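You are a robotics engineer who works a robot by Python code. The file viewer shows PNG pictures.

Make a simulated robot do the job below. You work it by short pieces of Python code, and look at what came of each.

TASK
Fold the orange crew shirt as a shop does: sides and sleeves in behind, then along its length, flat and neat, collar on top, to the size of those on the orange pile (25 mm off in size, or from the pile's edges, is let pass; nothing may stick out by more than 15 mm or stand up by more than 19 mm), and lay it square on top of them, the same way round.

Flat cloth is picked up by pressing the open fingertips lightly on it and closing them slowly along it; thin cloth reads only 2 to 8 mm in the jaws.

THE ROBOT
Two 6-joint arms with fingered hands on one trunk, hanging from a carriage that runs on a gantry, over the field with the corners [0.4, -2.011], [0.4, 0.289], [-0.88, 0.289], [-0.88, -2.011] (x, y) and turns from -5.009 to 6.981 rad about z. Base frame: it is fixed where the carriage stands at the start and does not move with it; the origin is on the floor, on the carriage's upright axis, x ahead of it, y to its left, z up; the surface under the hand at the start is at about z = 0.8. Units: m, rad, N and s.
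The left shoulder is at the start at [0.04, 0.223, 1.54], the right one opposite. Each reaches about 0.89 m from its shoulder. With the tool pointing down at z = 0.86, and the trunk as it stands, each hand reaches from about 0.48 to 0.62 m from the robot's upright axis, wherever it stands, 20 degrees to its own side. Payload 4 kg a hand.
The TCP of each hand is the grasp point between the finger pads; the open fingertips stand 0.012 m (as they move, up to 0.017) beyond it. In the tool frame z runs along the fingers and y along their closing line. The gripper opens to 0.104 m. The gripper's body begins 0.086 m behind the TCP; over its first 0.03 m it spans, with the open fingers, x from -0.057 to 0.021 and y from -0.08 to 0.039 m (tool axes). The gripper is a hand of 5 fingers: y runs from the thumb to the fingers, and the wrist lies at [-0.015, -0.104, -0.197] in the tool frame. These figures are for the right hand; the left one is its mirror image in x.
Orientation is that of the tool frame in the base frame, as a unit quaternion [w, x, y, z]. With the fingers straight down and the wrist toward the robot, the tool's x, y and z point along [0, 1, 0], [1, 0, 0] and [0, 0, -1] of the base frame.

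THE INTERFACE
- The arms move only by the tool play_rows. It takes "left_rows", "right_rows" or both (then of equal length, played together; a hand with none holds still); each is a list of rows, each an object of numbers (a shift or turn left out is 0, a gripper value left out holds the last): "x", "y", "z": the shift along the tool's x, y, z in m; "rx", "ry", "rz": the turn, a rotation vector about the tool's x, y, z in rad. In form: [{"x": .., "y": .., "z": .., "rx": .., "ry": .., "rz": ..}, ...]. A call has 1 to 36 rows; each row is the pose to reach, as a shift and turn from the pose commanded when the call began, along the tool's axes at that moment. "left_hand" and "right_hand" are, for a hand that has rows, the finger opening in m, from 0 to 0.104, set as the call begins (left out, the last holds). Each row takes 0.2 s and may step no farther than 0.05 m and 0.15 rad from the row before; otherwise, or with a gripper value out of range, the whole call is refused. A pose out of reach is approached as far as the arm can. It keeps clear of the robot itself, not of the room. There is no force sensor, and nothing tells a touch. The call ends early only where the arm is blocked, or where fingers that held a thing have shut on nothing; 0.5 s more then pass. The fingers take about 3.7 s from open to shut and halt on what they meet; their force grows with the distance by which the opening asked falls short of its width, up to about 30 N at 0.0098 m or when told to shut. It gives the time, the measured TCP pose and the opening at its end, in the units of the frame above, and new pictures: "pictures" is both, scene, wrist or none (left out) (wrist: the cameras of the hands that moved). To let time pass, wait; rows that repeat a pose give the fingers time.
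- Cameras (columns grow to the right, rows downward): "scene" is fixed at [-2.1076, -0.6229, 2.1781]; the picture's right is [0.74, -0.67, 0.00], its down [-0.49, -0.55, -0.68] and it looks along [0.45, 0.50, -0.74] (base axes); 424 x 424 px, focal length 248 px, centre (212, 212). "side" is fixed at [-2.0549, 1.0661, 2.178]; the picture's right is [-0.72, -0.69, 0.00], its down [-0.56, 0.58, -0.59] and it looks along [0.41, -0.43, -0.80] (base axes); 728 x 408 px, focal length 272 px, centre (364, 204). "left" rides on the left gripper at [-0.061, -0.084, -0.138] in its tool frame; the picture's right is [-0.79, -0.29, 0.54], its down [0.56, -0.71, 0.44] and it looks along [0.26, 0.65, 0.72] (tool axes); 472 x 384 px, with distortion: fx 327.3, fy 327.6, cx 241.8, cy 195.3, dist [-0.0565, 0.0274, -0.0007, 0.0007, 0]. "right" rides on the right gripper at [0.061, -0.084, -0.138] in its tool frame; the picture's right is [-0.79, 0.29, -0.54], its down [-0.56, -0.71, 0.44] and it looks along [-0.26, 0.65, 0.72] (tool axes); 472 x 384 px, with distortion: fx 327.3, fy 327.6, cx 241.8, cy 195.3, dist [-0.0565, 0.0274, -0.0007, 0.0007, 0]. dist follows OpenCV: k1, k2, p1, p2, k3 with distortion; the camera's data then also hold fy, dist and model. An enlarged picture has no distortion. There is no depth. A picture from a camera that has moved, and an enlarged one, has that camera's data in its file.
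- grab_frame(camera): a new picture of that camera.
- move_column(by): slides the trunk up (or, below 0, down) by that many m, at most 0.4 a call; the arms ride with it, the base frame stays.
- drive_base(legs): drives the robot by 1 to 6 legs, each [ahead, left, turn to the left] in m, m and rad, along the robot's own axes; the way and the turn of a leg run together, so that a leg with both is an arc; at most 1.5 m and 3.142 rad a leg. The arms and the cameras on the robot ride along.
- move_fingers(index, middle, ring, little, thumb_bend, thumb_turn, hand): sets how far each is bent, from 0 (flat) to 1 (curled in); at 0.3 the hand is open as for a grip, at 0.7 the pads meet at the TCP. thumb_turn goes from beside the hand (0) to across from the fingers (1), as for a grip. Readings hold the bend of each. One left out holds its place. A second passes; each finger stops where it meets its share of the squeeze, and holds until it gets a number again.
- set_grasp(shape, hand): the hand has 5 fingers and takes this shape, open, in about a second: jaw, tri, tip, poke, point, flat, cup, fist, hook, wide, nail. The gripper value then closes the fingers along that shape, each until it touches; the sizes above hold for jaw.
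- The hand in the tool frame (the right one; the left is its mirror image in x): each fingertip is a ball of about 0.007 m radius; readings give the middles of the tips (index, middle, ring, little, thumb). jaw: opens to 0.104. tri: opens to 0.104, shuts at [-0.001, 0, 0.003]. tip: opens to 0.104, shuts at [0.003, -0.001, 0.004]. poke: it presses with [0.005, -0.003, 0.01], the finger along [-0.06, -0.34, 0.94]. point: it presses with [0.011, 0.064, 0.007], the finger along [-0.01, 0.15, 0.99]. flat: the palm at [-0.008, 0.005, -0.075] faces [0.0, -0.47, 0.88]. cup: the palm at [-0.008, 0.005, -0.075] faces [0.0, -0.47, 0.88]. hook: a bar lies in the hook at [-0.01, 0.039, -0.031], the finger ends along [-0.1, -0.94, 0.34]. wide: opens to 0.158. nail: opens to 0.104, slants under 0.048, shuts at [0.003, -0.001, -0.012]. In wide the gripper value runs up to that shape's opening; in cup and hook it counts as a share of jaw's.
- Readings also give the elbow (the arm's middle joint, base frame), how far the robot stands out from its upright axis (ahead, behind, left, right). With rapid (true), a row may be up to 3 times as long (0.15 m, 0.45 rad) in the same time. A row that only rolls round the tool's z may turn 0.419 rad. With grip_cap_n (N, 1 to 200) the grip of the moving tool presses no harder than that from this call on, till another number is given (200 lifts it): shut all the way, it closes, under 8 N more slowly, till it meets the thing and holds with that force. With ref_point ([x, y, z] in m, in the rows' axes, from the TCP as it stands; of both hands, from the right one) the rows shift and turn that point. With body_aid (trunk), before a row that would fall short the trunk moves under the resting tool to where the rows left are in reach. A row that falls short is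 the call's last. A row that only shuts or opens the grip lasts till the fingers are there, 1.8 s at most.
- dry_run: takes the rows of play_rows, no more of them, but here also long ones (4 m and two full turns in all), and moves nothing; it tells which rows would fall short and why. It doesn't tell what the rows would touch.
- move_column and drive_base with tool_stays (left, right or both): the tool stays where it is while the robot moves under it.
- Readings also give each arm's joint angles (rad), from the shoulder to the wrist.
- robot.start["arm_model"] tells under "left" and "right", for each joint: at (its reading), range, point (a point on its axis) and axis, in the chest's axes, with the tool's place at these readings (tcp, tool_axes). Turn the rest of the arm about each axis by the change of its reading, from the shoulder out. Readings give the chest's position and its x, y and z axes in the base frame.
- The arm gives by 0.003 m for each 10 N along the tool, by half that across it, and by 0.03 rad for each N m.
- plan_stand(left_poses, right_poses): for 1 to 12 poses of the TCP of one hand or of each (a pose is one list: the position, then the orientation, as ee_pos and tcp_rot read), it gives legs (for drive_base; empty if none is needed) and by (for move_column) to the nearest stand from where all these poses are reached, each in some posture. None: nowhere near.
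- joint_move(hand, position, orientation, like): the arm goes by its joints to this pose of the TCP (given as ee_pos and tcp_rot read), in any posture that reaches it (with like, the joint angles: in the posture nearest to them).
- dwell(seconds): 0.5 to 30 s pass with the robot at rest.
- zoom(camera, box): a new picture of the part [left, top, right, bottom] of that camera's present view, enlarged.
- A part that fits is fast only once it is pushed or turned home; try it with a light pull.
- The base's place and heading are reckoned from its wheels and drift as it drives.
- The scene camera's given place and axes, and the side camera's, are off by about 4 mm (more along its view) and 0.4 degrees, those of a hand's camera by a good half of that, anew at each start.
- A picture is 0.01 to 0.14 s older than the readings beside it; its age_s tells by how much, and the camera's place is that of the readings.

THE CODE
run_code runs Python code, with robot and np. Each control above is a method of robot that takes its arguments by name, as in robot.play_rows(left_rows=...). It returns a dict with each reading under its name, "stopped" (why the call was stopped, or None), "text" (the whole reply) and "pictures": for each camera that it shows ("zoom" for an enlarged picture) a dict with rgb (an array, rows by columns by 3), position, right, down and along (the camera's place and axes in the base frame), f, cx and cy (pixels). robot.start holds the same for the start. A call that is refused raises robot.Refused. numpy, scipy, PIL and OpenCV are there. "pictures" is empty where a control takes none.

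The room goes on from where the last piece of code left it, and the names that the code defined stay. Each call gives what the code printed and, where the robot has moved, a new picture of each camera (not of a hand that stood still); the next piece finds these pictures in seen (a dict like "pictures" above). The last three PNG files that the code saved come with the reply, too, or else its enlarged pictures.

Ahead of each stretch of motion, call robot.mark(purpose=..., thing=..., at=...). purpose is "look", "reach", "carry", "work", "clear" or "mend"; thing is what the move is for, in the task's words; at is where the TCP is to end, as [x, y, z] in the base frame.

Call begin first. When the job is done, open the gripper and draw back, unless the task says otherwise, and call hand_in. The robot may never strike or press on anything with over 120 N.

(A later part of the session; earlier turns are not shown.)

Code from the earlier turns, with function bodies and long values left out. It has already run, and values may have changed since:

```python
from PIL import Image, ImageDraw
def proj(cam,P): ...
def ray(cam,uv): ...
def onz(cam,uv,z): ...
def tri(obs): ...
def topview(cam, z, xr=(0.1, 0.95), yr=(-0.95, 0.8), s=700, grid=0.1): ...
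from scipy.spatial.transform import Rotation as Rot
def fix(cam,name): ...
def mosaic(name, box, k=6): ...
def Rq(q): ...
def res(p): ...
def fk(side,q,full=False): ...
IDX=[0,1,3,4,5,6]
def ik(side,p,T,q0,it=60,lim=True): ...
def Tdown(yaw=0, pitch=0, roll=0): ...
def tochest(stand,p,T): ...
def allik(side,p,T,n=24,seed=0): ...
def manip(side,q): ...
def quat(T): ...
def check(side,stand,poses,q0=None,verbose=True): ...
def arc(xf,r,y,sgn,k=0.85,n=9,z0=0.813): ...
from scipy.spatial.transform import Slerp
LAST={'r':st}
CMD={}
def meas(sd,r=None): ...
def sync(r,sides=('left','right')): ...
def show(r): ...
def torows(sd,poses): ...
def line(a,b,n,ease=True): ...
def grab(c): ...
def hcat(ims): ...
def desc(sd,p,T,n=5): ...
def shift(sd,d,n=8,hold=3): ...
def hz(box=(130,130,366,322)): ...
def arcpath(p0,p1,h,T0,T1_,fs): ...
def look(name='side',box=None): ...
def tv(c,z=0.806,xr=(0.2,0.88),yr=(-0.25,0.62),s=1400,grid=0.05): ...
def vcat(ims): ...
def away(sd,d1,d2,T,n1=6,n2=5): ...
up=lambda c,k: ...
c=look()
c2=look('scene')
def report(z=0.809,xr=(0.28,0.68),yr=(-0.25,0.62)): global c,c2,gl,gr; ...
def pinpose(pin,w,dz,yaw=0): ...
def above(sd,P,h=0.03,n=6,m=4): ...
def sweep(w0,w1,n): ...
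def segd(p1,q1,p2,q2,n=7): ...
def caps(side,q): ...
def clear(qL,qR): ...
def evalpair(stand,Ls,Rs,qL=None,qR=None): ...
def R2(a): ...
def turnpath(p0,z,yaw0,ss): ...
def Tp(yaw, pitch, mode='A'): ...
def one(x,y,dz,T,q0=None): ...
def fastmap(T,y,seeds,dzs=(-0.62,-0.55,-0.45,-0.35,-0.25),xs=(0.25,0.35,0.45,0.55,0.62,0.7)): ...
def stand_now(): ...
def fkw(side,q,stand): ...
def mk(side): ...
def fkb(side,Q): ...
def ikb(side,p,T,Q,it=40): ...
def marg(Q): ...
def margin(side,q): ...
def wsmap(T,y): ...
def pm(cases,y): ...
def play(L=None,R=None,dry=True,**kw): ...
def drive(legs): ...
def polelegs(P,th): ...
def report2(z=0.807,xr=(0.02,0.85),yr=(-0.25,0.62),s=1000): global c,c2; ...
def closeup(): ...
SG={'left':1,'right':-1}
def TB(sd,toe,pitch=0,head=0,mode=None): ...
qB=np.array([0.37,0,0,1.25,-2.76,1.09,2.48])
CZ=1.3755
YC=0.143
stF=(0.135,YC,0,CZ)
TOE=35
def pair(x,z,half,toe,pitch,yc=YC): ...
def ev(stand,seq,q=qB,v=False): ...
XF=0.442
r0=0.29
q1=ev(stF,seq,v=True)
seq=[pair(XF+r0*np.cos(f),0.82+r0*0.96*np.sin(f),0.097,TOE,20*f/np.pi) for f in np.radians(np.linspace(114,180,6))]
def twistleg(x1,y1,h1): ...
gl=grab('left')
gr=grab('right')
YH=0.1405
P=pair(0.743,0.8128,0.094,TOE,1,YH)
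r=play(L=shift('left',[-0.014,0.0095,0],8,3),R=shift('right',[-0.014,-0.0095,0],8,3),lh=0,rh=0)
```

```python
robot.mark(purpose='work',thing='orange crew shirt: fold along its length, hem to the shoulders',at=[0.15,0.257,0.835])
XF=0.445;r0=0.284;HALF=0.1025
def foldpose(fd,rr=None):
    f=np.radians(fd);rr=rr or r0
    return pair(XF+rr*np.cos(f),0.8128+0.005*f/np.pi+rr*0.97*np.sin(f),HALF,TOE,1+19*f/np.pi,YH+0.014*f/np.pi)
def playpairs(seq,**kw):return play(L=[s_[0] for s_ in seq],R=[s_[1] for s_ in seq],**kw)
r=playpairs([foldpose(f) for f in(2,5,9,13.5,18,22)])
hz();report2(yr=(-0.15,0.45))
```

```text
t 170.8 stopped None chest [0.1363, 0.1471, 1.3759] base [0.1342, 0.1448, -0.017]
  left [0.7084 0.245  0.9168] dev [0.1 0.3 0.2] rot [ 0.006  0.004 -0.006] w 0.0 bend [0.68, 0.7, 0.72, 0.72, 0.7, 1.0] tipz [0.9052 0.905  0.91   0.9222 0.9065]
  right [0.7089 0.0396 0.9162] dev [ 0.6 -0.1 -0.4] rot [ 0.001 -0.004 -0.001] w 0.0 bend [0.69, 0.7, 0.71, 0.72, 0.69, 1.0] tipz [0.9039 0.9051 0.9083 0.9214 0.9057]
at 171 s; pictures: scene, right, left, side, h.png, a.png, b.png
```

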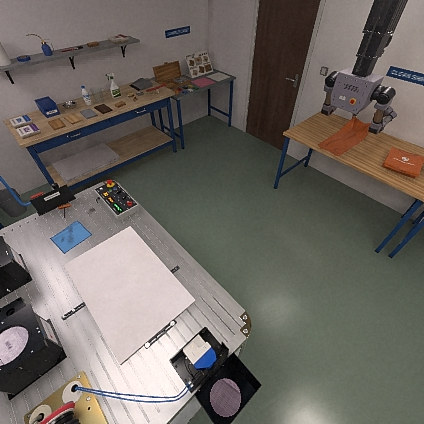

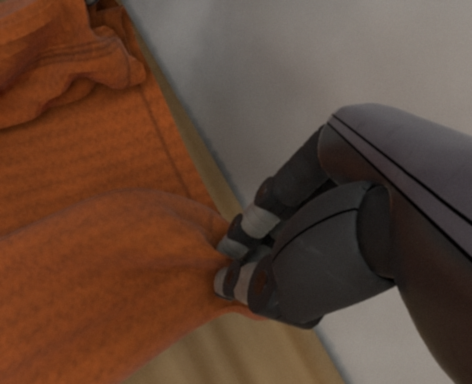

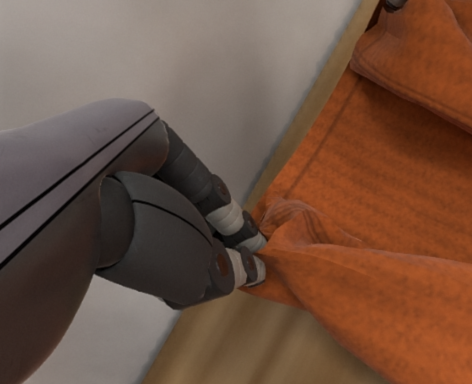

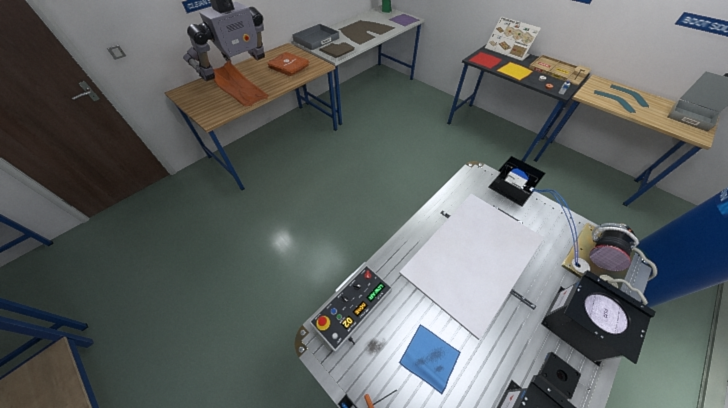

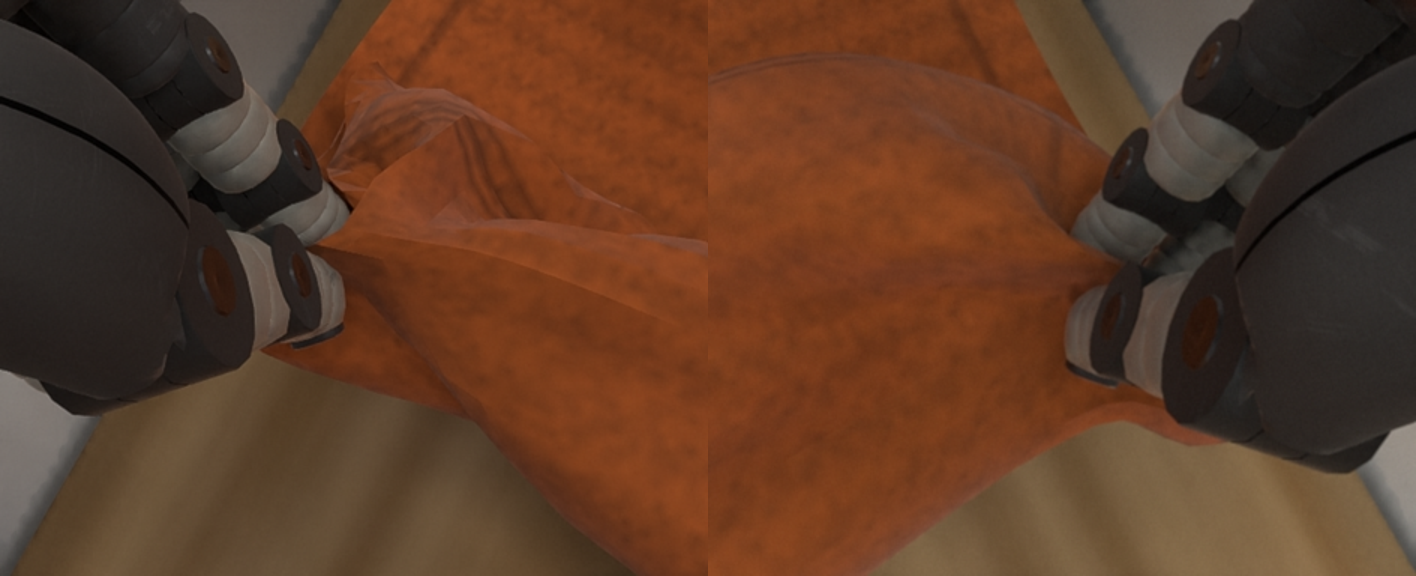

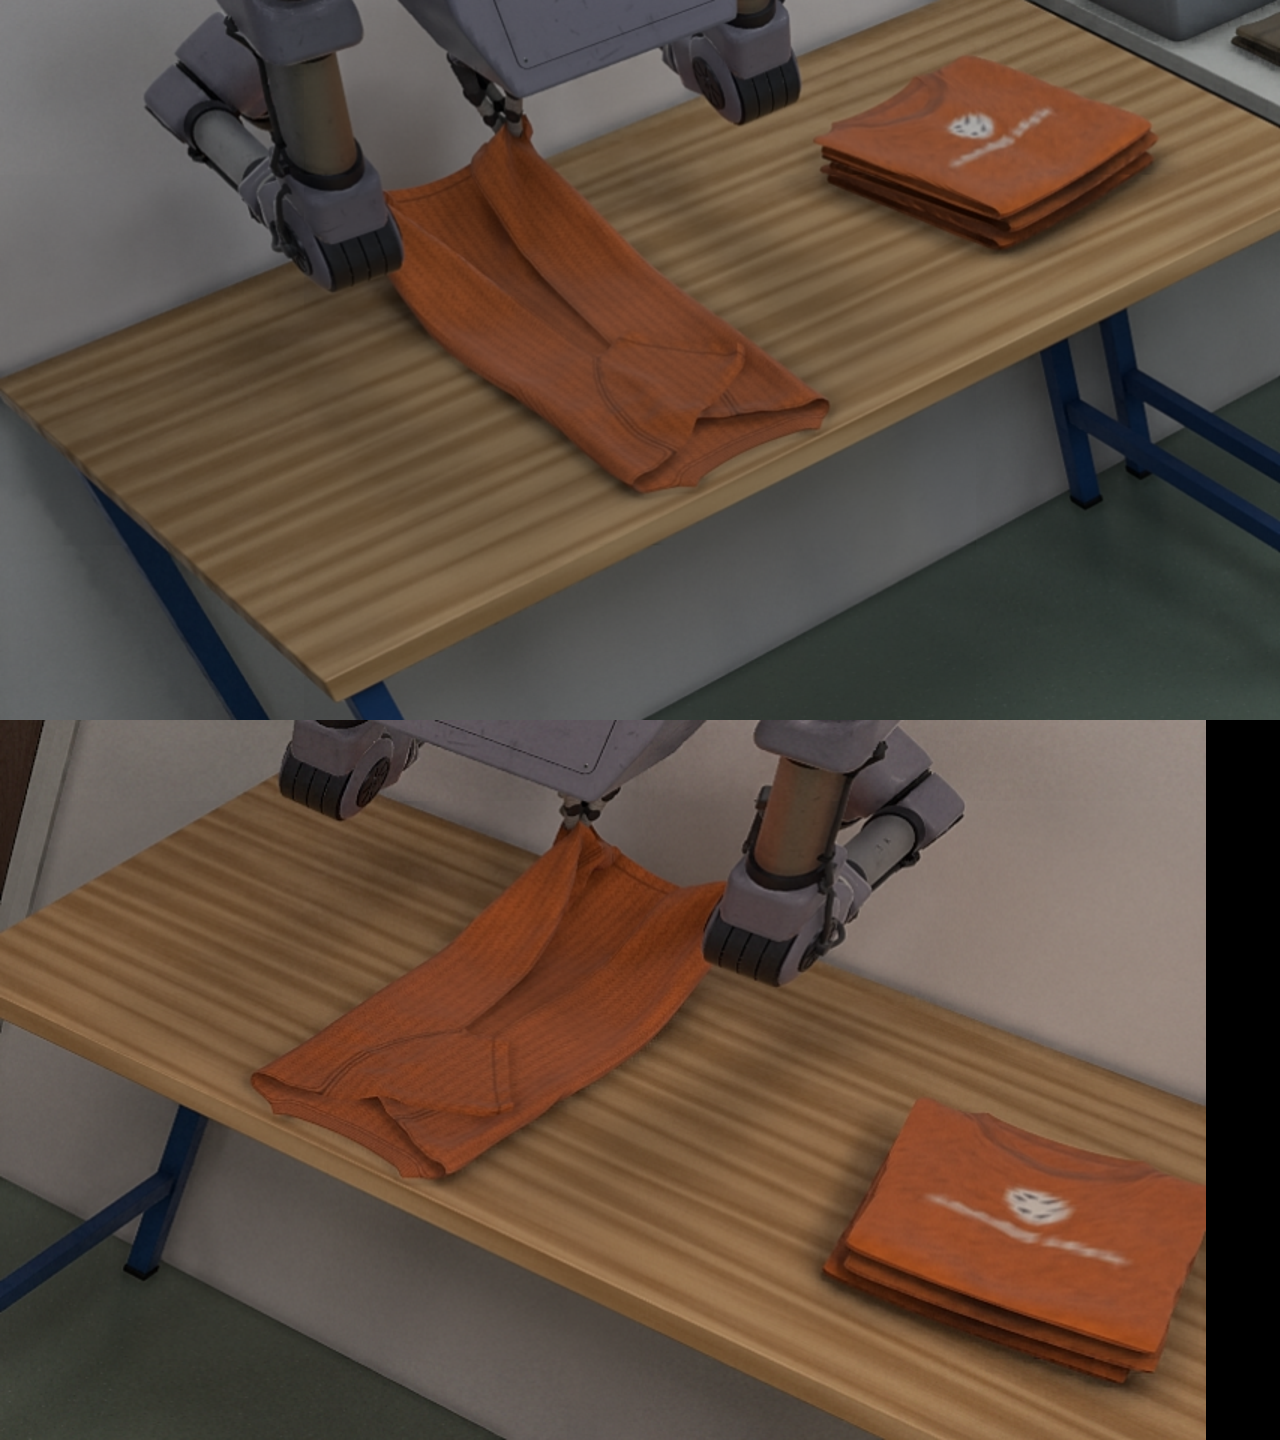

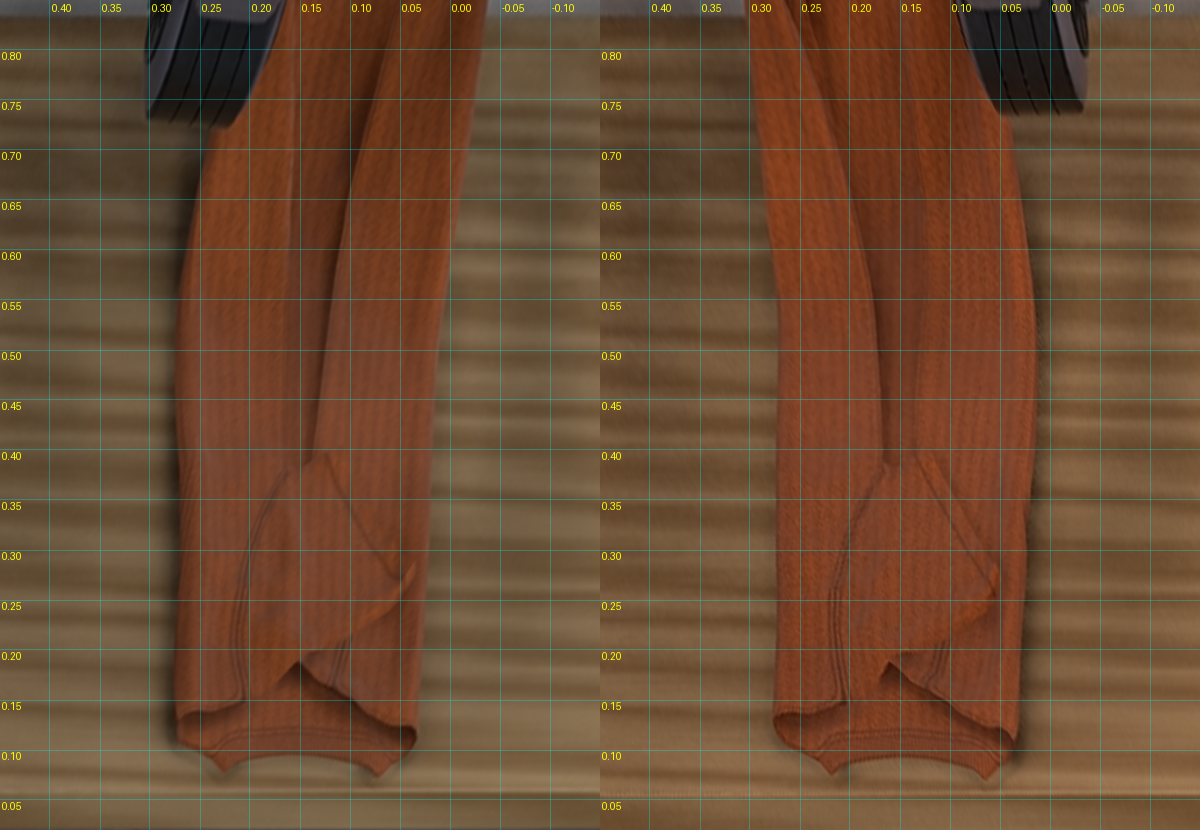

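```python
gl=grab('left');gr=grab('right')
hcat([Image.fromarray(x['rgb']).resize((944,768),Image.BICUBIC) for x in(gl,gr)]).save('a.png')
hcat([topview(g,z,(0.6,0.8),(0.0,0.3),1500,0.05) for z in(0.87,0.89) for g in(gl,gr)]).save('b.png')
a=fix(mosaic('side',[210,55,250,90]),'side');b=fix(mosaic('scene',[340,108,380,140]),'scene');hcat([up(a,3),up(b,3)]).save('c.png')
```

```text
at 171 s; pictures: a.png, b.png, c.png
```

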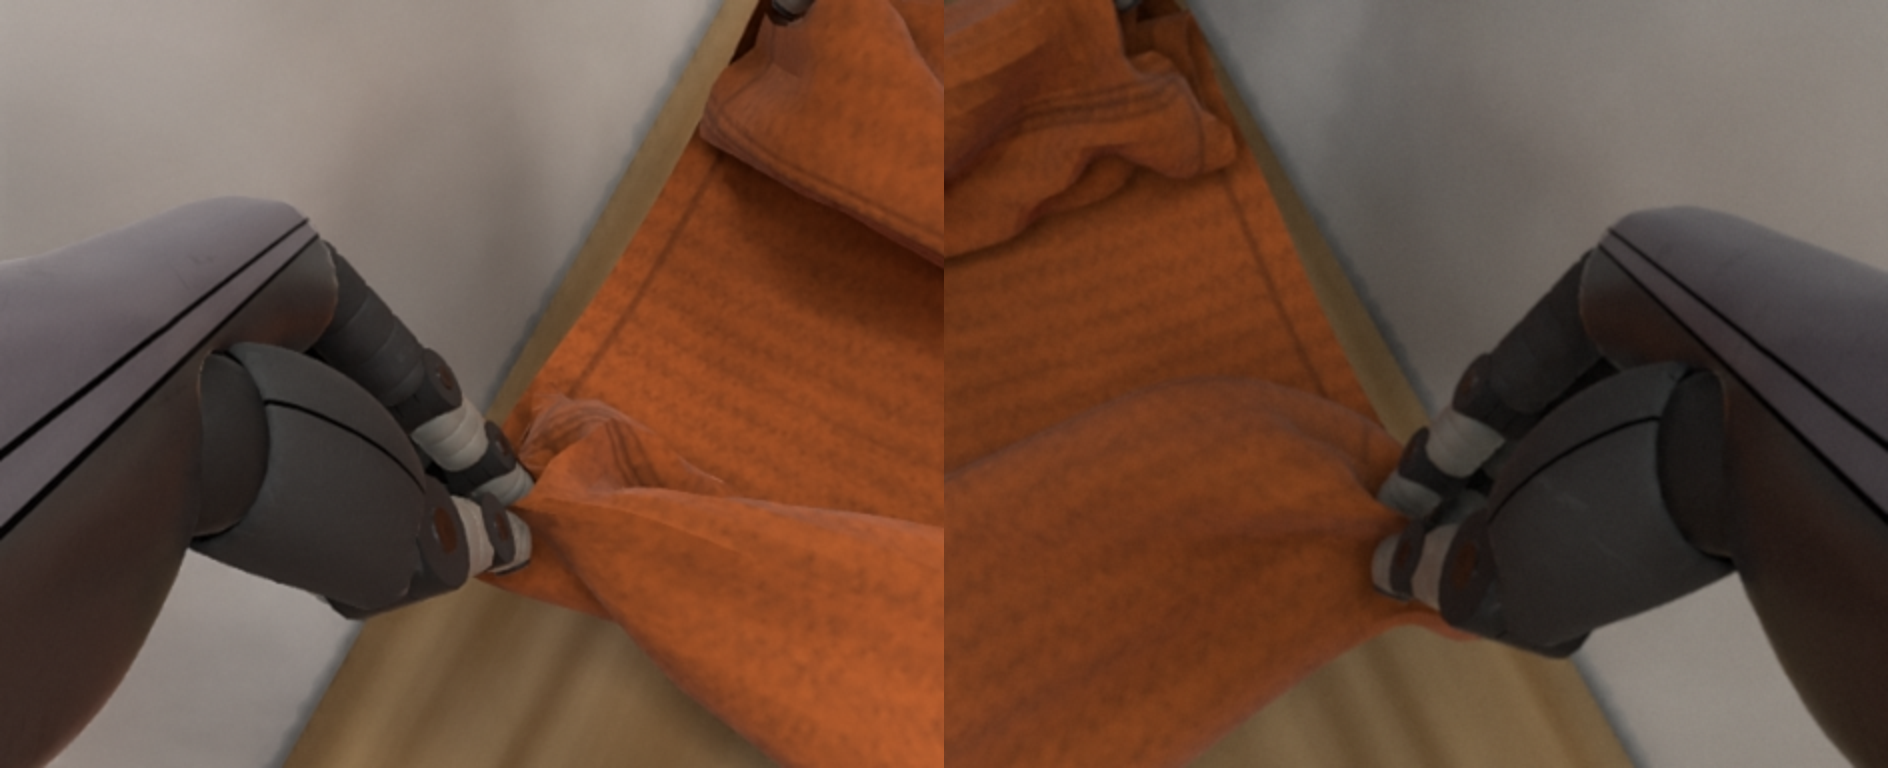

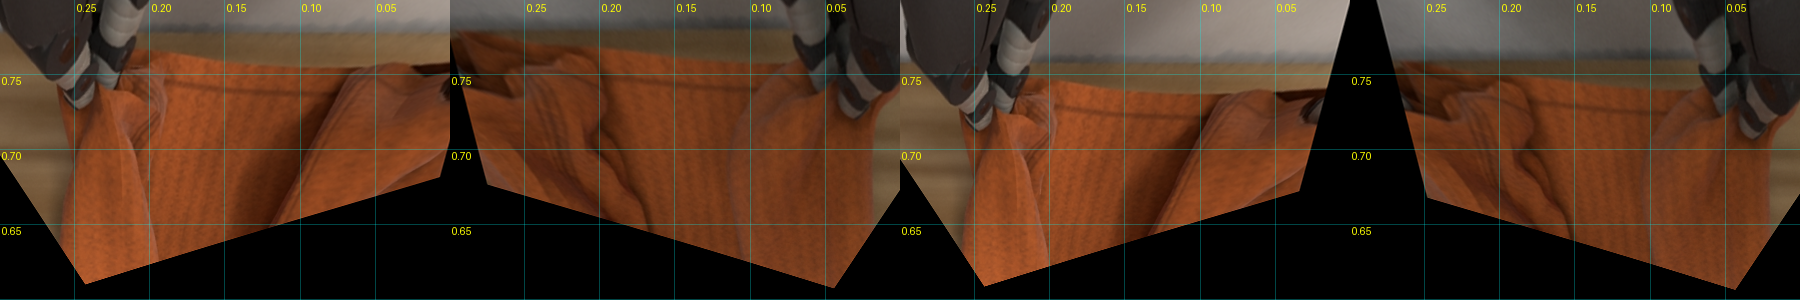

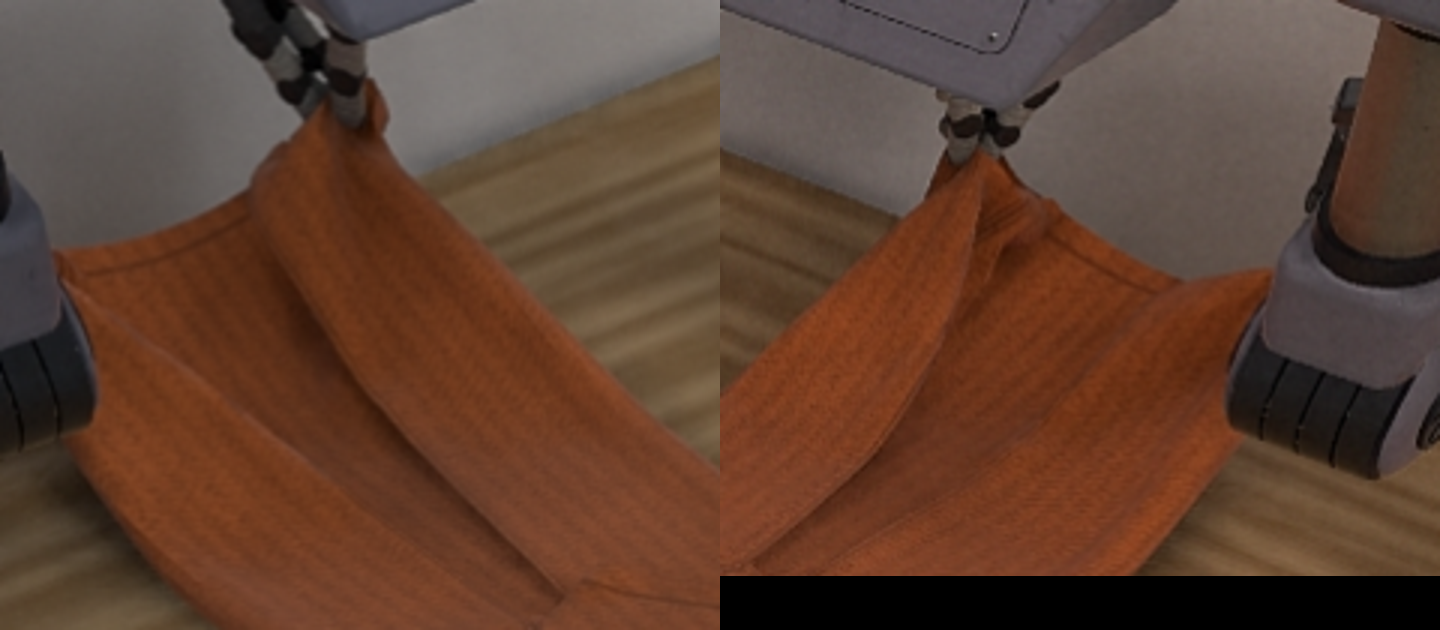

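```python
HALF=0.1055
r=playpairs([foldpose(f) for f in(26,32,39,46,53,59,63,66)],quiet=True)
x1=foldpose(114)[0][0][0]-foldpose(66)[0][0][0];s_=stand_now()
r=drive([twistleg(s_[0]+x1,s_[1]+0.004,0)])
report2(yr=(-0.15,0.45))
```

```text
t 175.9 stopped None chest [-0.0946, 0.1508, 1.3759] base [-0.0926, 0.149, -0.0]
  left [0.3276 0.2638 1.0662] dev [ 0.3  0.5 -0.1] rot [-0.002  0.    -0.001] w 0.0 bend [0.68, 0.7, 0.72, 0.72, 0.7, 1.0] tipz [1.0551 1.056  1.0592 1.0714 1.0555]
  right [0.3316 0.0529 1.0659] dev [ 0.   0.5 -0.4] rot [-0.004 -0.004  0.001] w 0.0 bend [0.69, 0.7, 0.71, 0.72, 0.69, 1.0] tipz [1.0541 1.0553 1.0582 1.0712 1.0546]
at 177 s; pictures: scene, right, left, side, a.png, b.png
```

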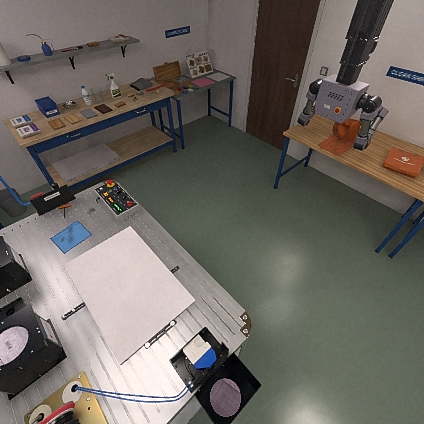

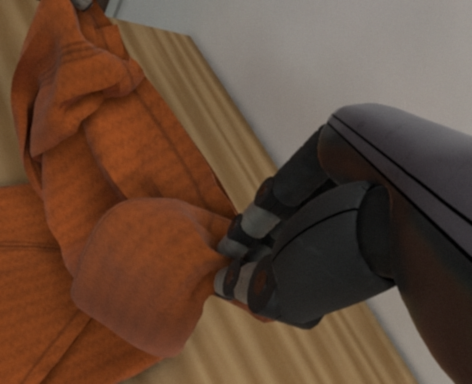

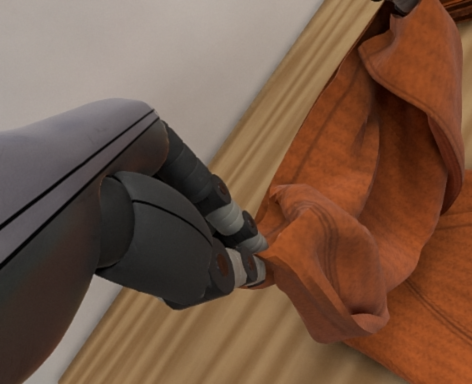

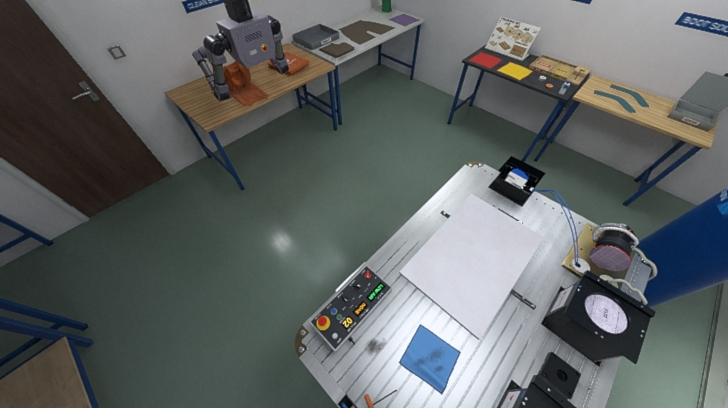

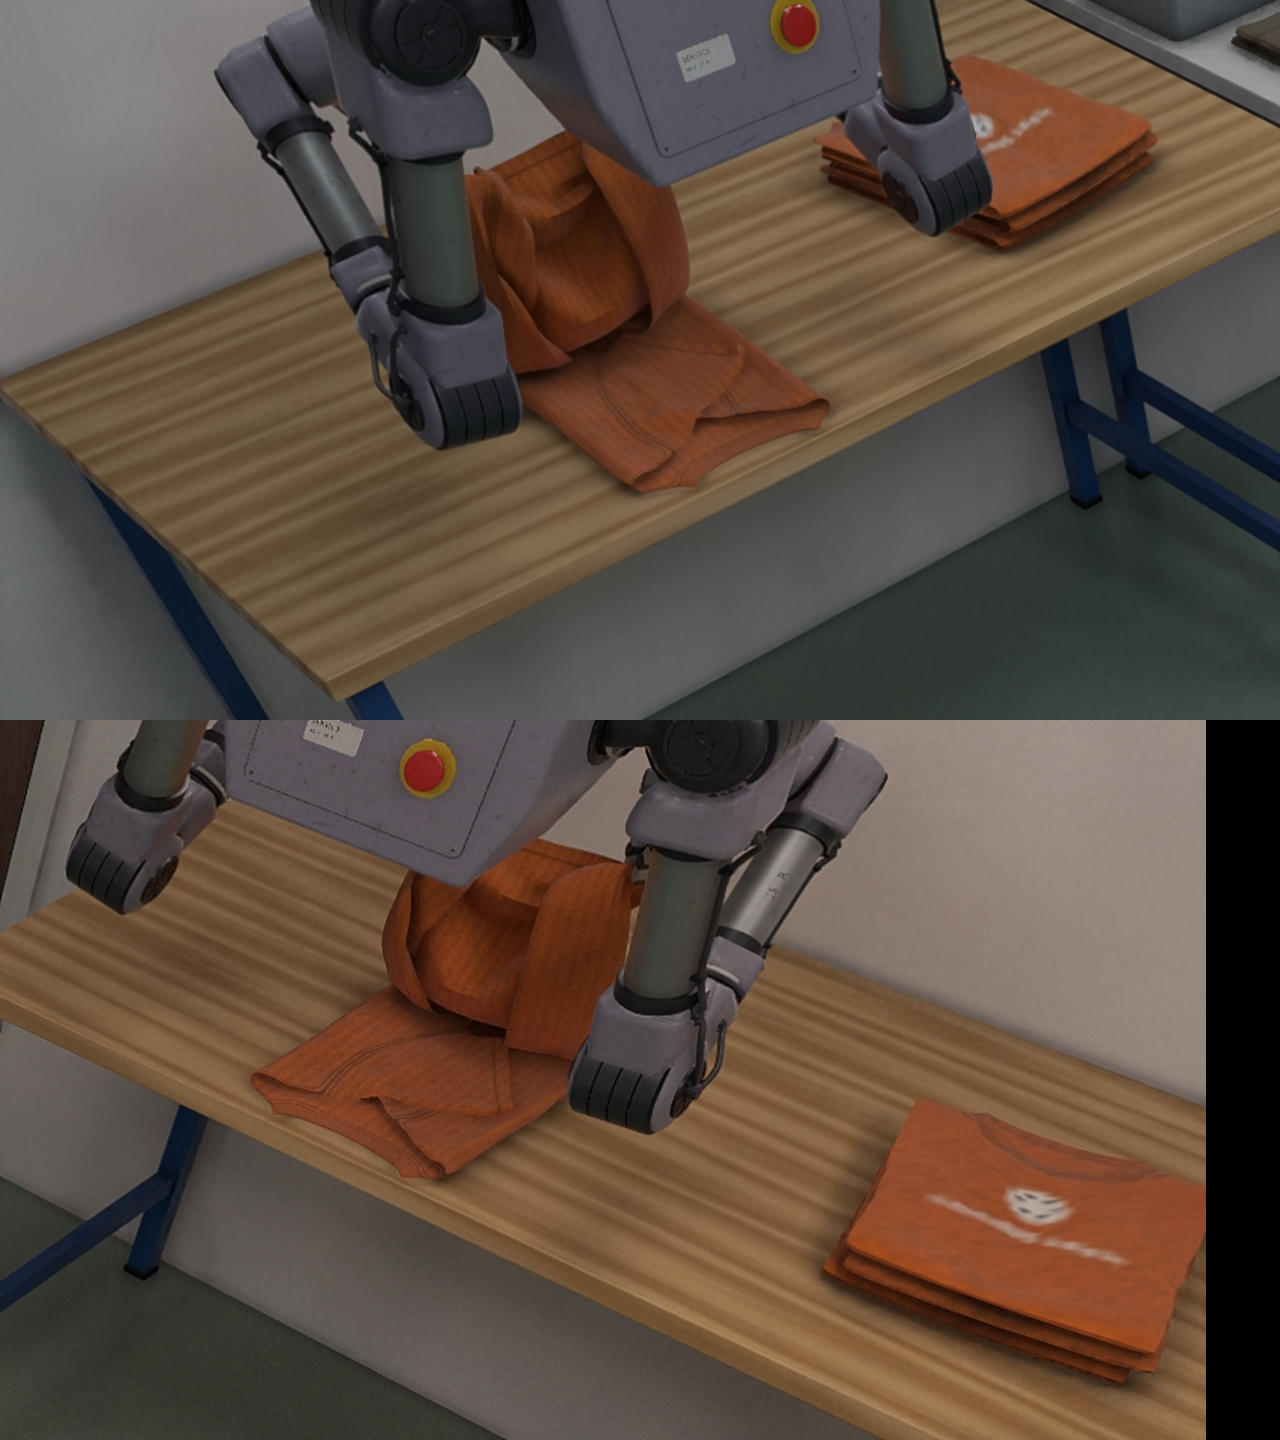

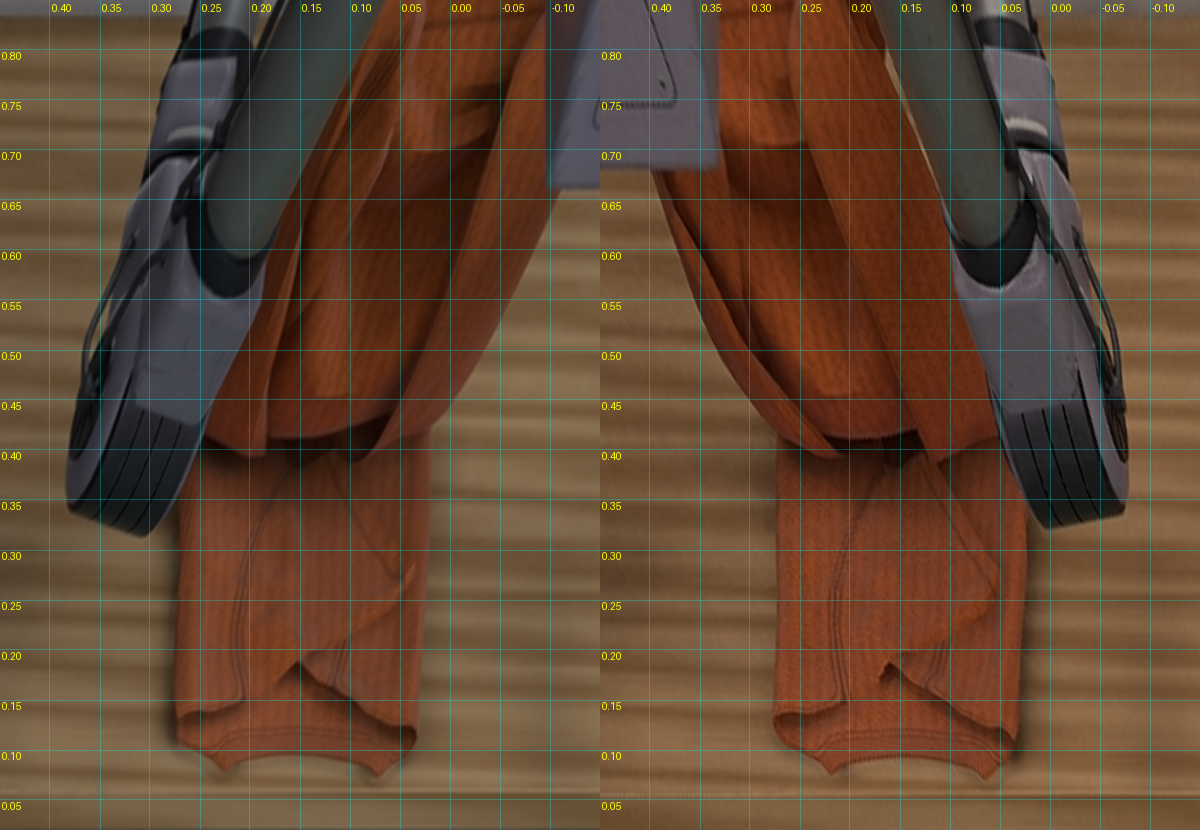

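```python
seq=[foldpose(f,rr) for f,rr in((117,0.285),(122,0.287),(128,0.289),(134,0.291),(140,0.293),(145,0.294),(149,0.295),(152,0.295))]
r=playpairs(seq)
def report3():
    global gl,gr,c,c2
    gl=grab('left');gr=grab('right')
    c=fix(mosaic('side',[212,70,282,116]),'side');c2=fix(mosaic('scene',[310,118,372,164]),'scene')
    hcat([up(c,2),up(c2,2)]).save('a.png')
    hcat([topview(g,0.812,(0.03,0.53),(-0.03,0.33),1250,0.05) for g in(gl,gr,c,c2)]).save('b.png')
report3()
```

```text
t 179.4 stopped None chest [-0.0949, 0.1508, 1.3759] base [-0.0931, 0.149, -0.0]
  left [0.1852 0.2578 0.952 ] dev [ 0.7 -0.   0.6] rot [-0.003  0.003 -0.004] w 0.0 bend [0.68, 0.71, 0.72, 0.72, 0.7, 1.0] tipz [0.9418 0.9424 0.9447 0.9569 0.9406]
  right [0.185  0.0462 0.9505] dev [ 0.5 -0.6 -0.9] rot [-0.006 -0.005 -0.002] w 0.0 bend [0.69, 0.7, 0.71, 0.72, 0.69, 1.0] tipz [0.9397 0.94   0.9433 0.9556 0.9376]
at 179 s; pictures: scene, right, left, side, a.png, b.png
```

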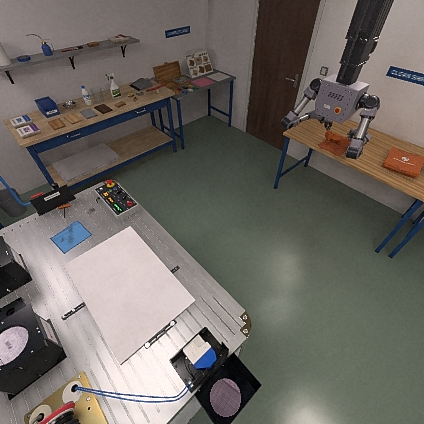

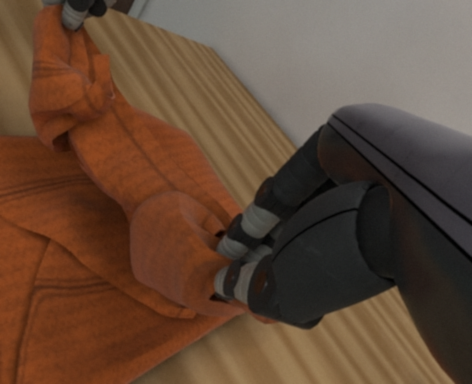

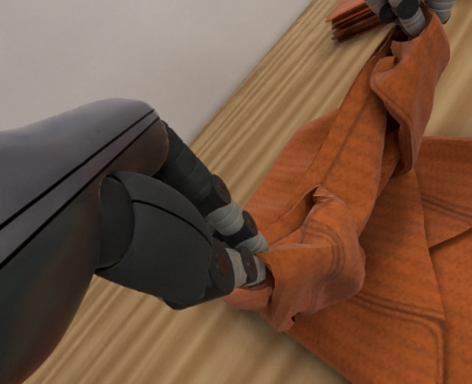

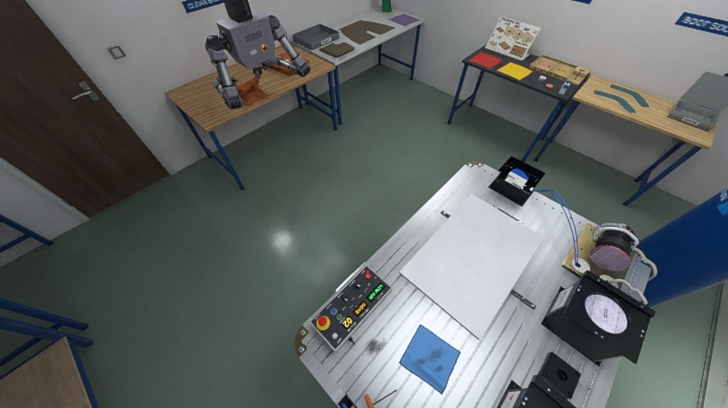

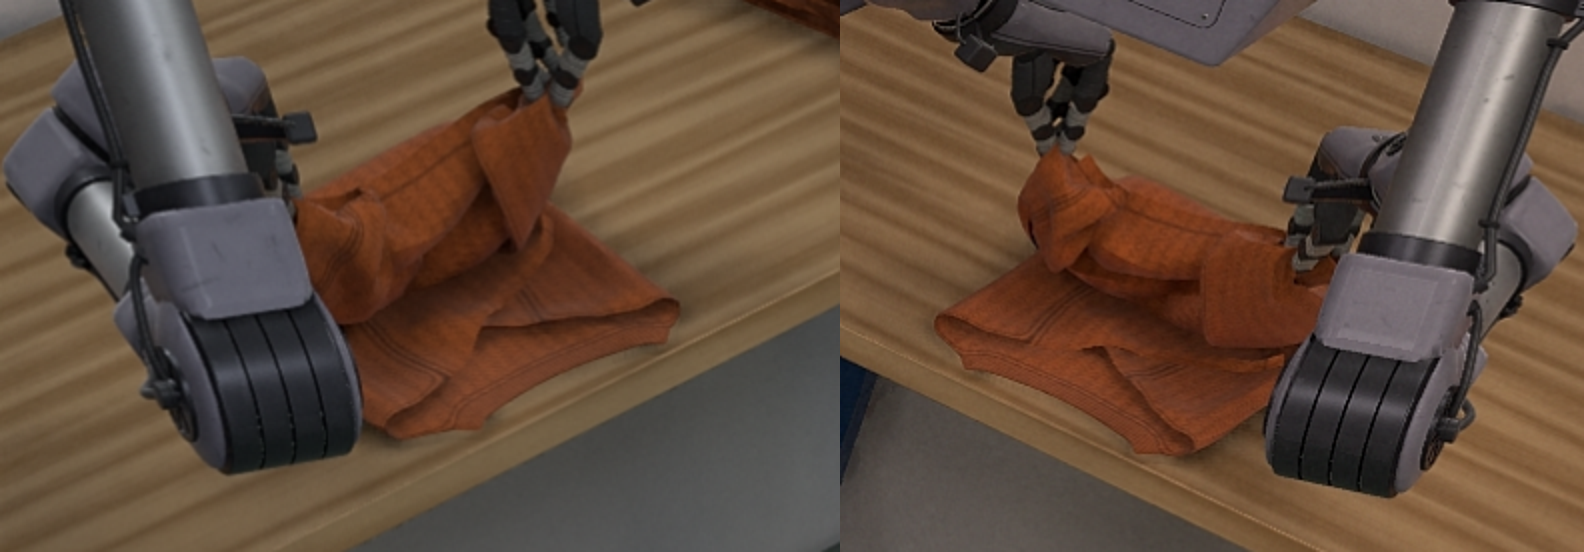

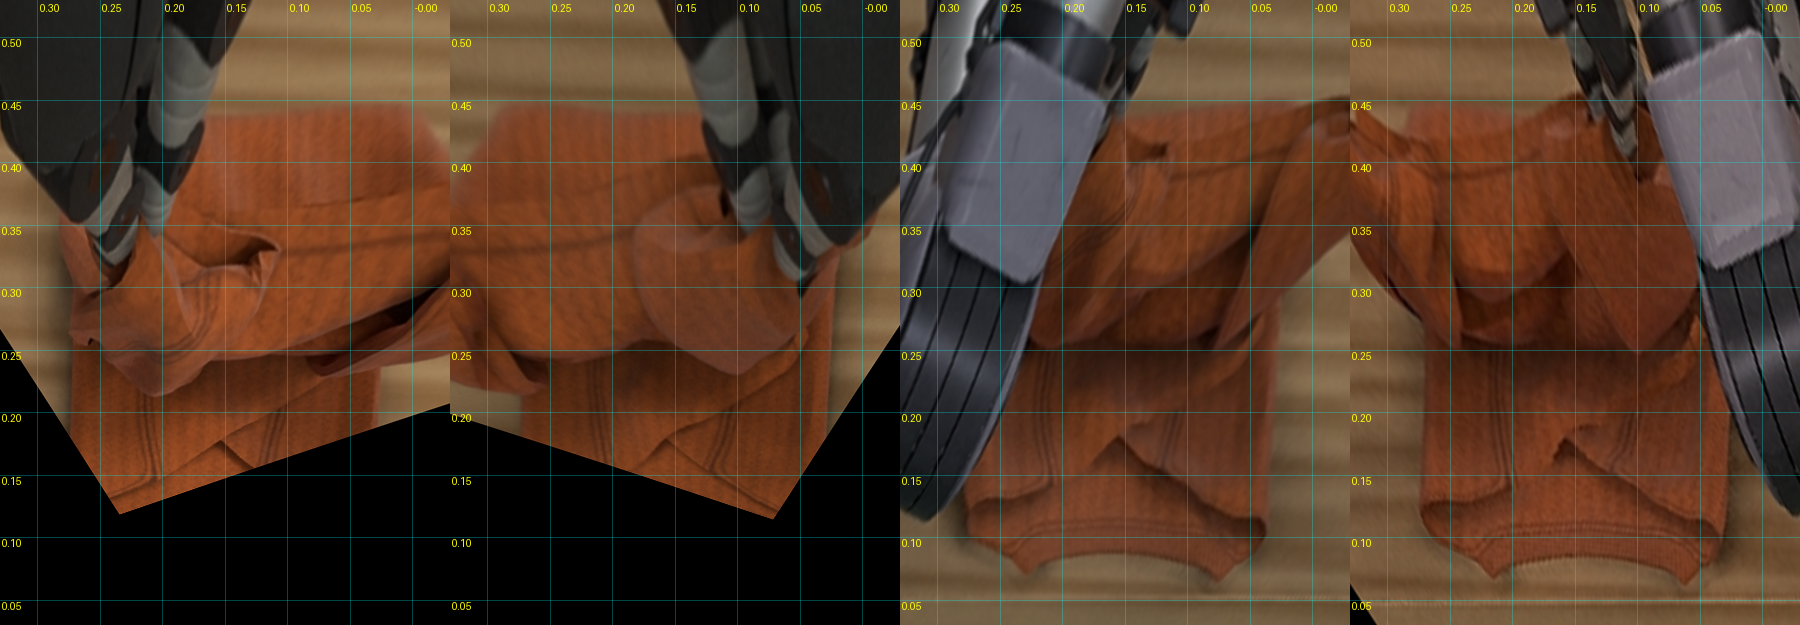

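```python
def Tmix(sd,toe,pitch,k=0.6):
    return Slerp([0,1],Rot.from_matrix([TB(sd,toe,pitch,mode='A'),TB(sd,toe,pitch,mode='B')]))(k).as_matrix()
def pair2(x,z,half,toe,pitch,yc,k=0.6):return [(np.array([x,yc+SG[sd]*half,z]),Tmix(sd,toe,pitch,k)) for sd in('left','right')]
def lines(P,n,ease=True):
    return list(zip(line(CMD['left'],P[0],n,ease),line(CMD['right'],P[1],n,ease)))
def evnow(seq,v=False):
    e,oL,oR=evalpair(stand_now(),[s_[0] for s_ in seq],[s_[1] for s_ in seq],LAST['r']['left_joint angles'],LAST['r']['right_joint angles'])
    if v:
        for s_,o in zip(seq,oL):print(s_[0][0].round(3),'e%.3f m%.2f s%.3f'%o[:3],o[3][IDX].round(2),o[4].round(2))
    print('err %.4f margin %.2f sv %.3f clear %.3f'%e);return oL,oR
seq=lines(pair2(0.162,0.885,0.108,TOE,58,0.154),12)
oL,oR=evnow(seq,True)
sn=stand_now()
for a_,b_,rad in caps('left',oL[-1][3]):print((a_+[sn[0],sn[1],sn[3]]).round(3),(b_+[sn[0],sn[1],sn[3]]).round(3),rad)
```

```text
[0.183 0.258 0.948] e0.000 m0.25 s0.076 [-0.68  0.23  2.27 -2.39  0.73  2.42] [-0.24  0.45  1.1 ]
[0.182 0.258 0.943] e0.000 m0.28 s0.062 [-0.72  0.21  2.23 -2.32  0.64  2.28] [-0.25  0.44  1.1 ]
[0.18  0.259 0.938] e0.000 m0.32 s0.049 [-0.75  0.16  2.17 -2.18  0.56  2.06] [-0.27  0.43  1.11]
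[0.178 0.259 0.932] e0.000 m0.24 s0.044 [-0.79  0.08  2.1  -1.96  0.5   1.74] [-0.28  0.4   1.11]
[0.176 0.259 0.925] e0.000 m0.16 s0.049 [-0.82 -0.01  2.03 -1.71  0.49  1.37] [-0.29  0.37  1.12]
[0.173 0.26  0.918] e0.000 m0.09 s0.060 [-0.83 -0.08  1.97 -1.49  0.52  1.06] [-0.29  0.35  1.12]
[0.171 0.26  0.911] e0.000 m0.04 s0.073 [-0.84 -0.12  1.91 -1.3   0.56  0.8 ] [-0.29  0.33  1.13]
[0.169 0.261 0.905] e0.000 m0.01 s0.085 [-0.84 -0.15  1.85 -1.15  0.62  0.6 ] [-0.29  0.32  1.13]
[0.167 0.261 0.898] e0.000 m0.00 s0.096 [-0.83 -0.16  1.79 -1.03  0.68  0.45] [-0.28  0.32  1.12]
[0.165 0.261 0.893] e0.000 m-0.01 s0.104 [-0.81 -0.17  1.73 -0.93  0.75  0.33] [-0.28  0.32  1.12]
[0.163 0.262 0.888] e0.000 m-0.01 s0.110 [-0.8  -0.17  1.68 -0.87  0.8   0.24] [-0.28  0.32  1.12]
[0.162 0.262 0.885] e0.000 m-0.01 s0.114 [-0.78 -0.17  1.65 -0.82  0.85  0.18] [-0.27  0.32  1.11]
err 0.0001 margin -0.03 sv 0.044 clear 0.123
[-0.055  0.374  1.376] [-0.273  0.315  1.115] 0.06
[-0.273  0.315  1.115] [-0.034  0.364  0.92 ] 0.055
[-0.034  0.364  0.92 ] [0.015 0.339 0.92 ] 0.055
[0.015 0.339 0.92 ] [0.096 0.293 0.94 ] 0.05
[0.096 0.293 0.94 ] [0.152 0.279 0.901] 0.06
[-0.01   0.277  0.88 ] [-0.01   0.277  0.88 ] 0.03
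at 179 s; pictures: none, as the robot has not moved
```

```python
seq=lines(pair2(0.160,0.872,0.108,TOE,55,0.154,0.25),12)
oL,oR=evnow(seq)
for a_,b_,rad in caps('left',oL[-1][3]):print((a_+[sn[0],sn[1],sn[3]]).round(3),(b_+[sn[0],sn[1],sn[3]]).round(3),rad)
p,T=seq[-1][0];print('low corners',[(p+T@np.array(v_)).round(3) for v_ in([0,-0.068,-0.05],[0.02,-0.08,-0.1],[-0.021,-0.08,-0.09],[0.057,-0.08,-0.09],[-0.061,-0.1,-0.138])])
r=playpairs(seq);report3()
```

```text
err 0.0001 margin 0.06 sv 0.048 clear 0.123
[-0.055  0.374  1.376] [-0.263  0.343  1.102] 0.06
[-0.263  0.343  1.102] [-0.022  0.387  0.909] 0.055
[-0.022  0.387  0.909] [0.025 0.358 0.909] 0.055
[0.025 0.358 0.909] [0.103 0.307 0.928] 0.05
[0.103 0.307 0.928] [0.153 0.282 0.886] 0.06
[-0.01   0.293  0.88 ] [-0.01   0.293  0.88 ] 0.03
low corners [array([0.093, 0.307, 0.848]), array([0.062, 0.346, 0.871]), array([0.047, 0.308, 0.86 ]), array([0.088, 0.374, 0.869]), array([-0.017,  0.299,  0.868])]
t 182.3 stopped None chest [-0.0949, 0.1508, 1.3759] base [-0.0931, 0.1489, -0.0]
  left [0.161  0.2624 0.8724] dev [1.  0.4 0.4] rot [-0.001  0.005  0.004] w 0.0 bend [0.69, 0.71, 0.72, 0.72, 0.7, 1.0] tipz [0.8656 0.8669 0.8675 0.8787 0.8586]
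  right [0.1609 0.0448 0.8715] dev [ 0.9 -1.2 -0.5] rot [-0.005 -0.006 -0.001] w 0.0 bend [0.69, 0.7, 0.71, 0.72, 0.69, 1.0] tipz [0.8647 0.8671 0.8688 0.8776 0.8544]
at 183 s; pictures: scene, right, left, side, a.png, b.png
```

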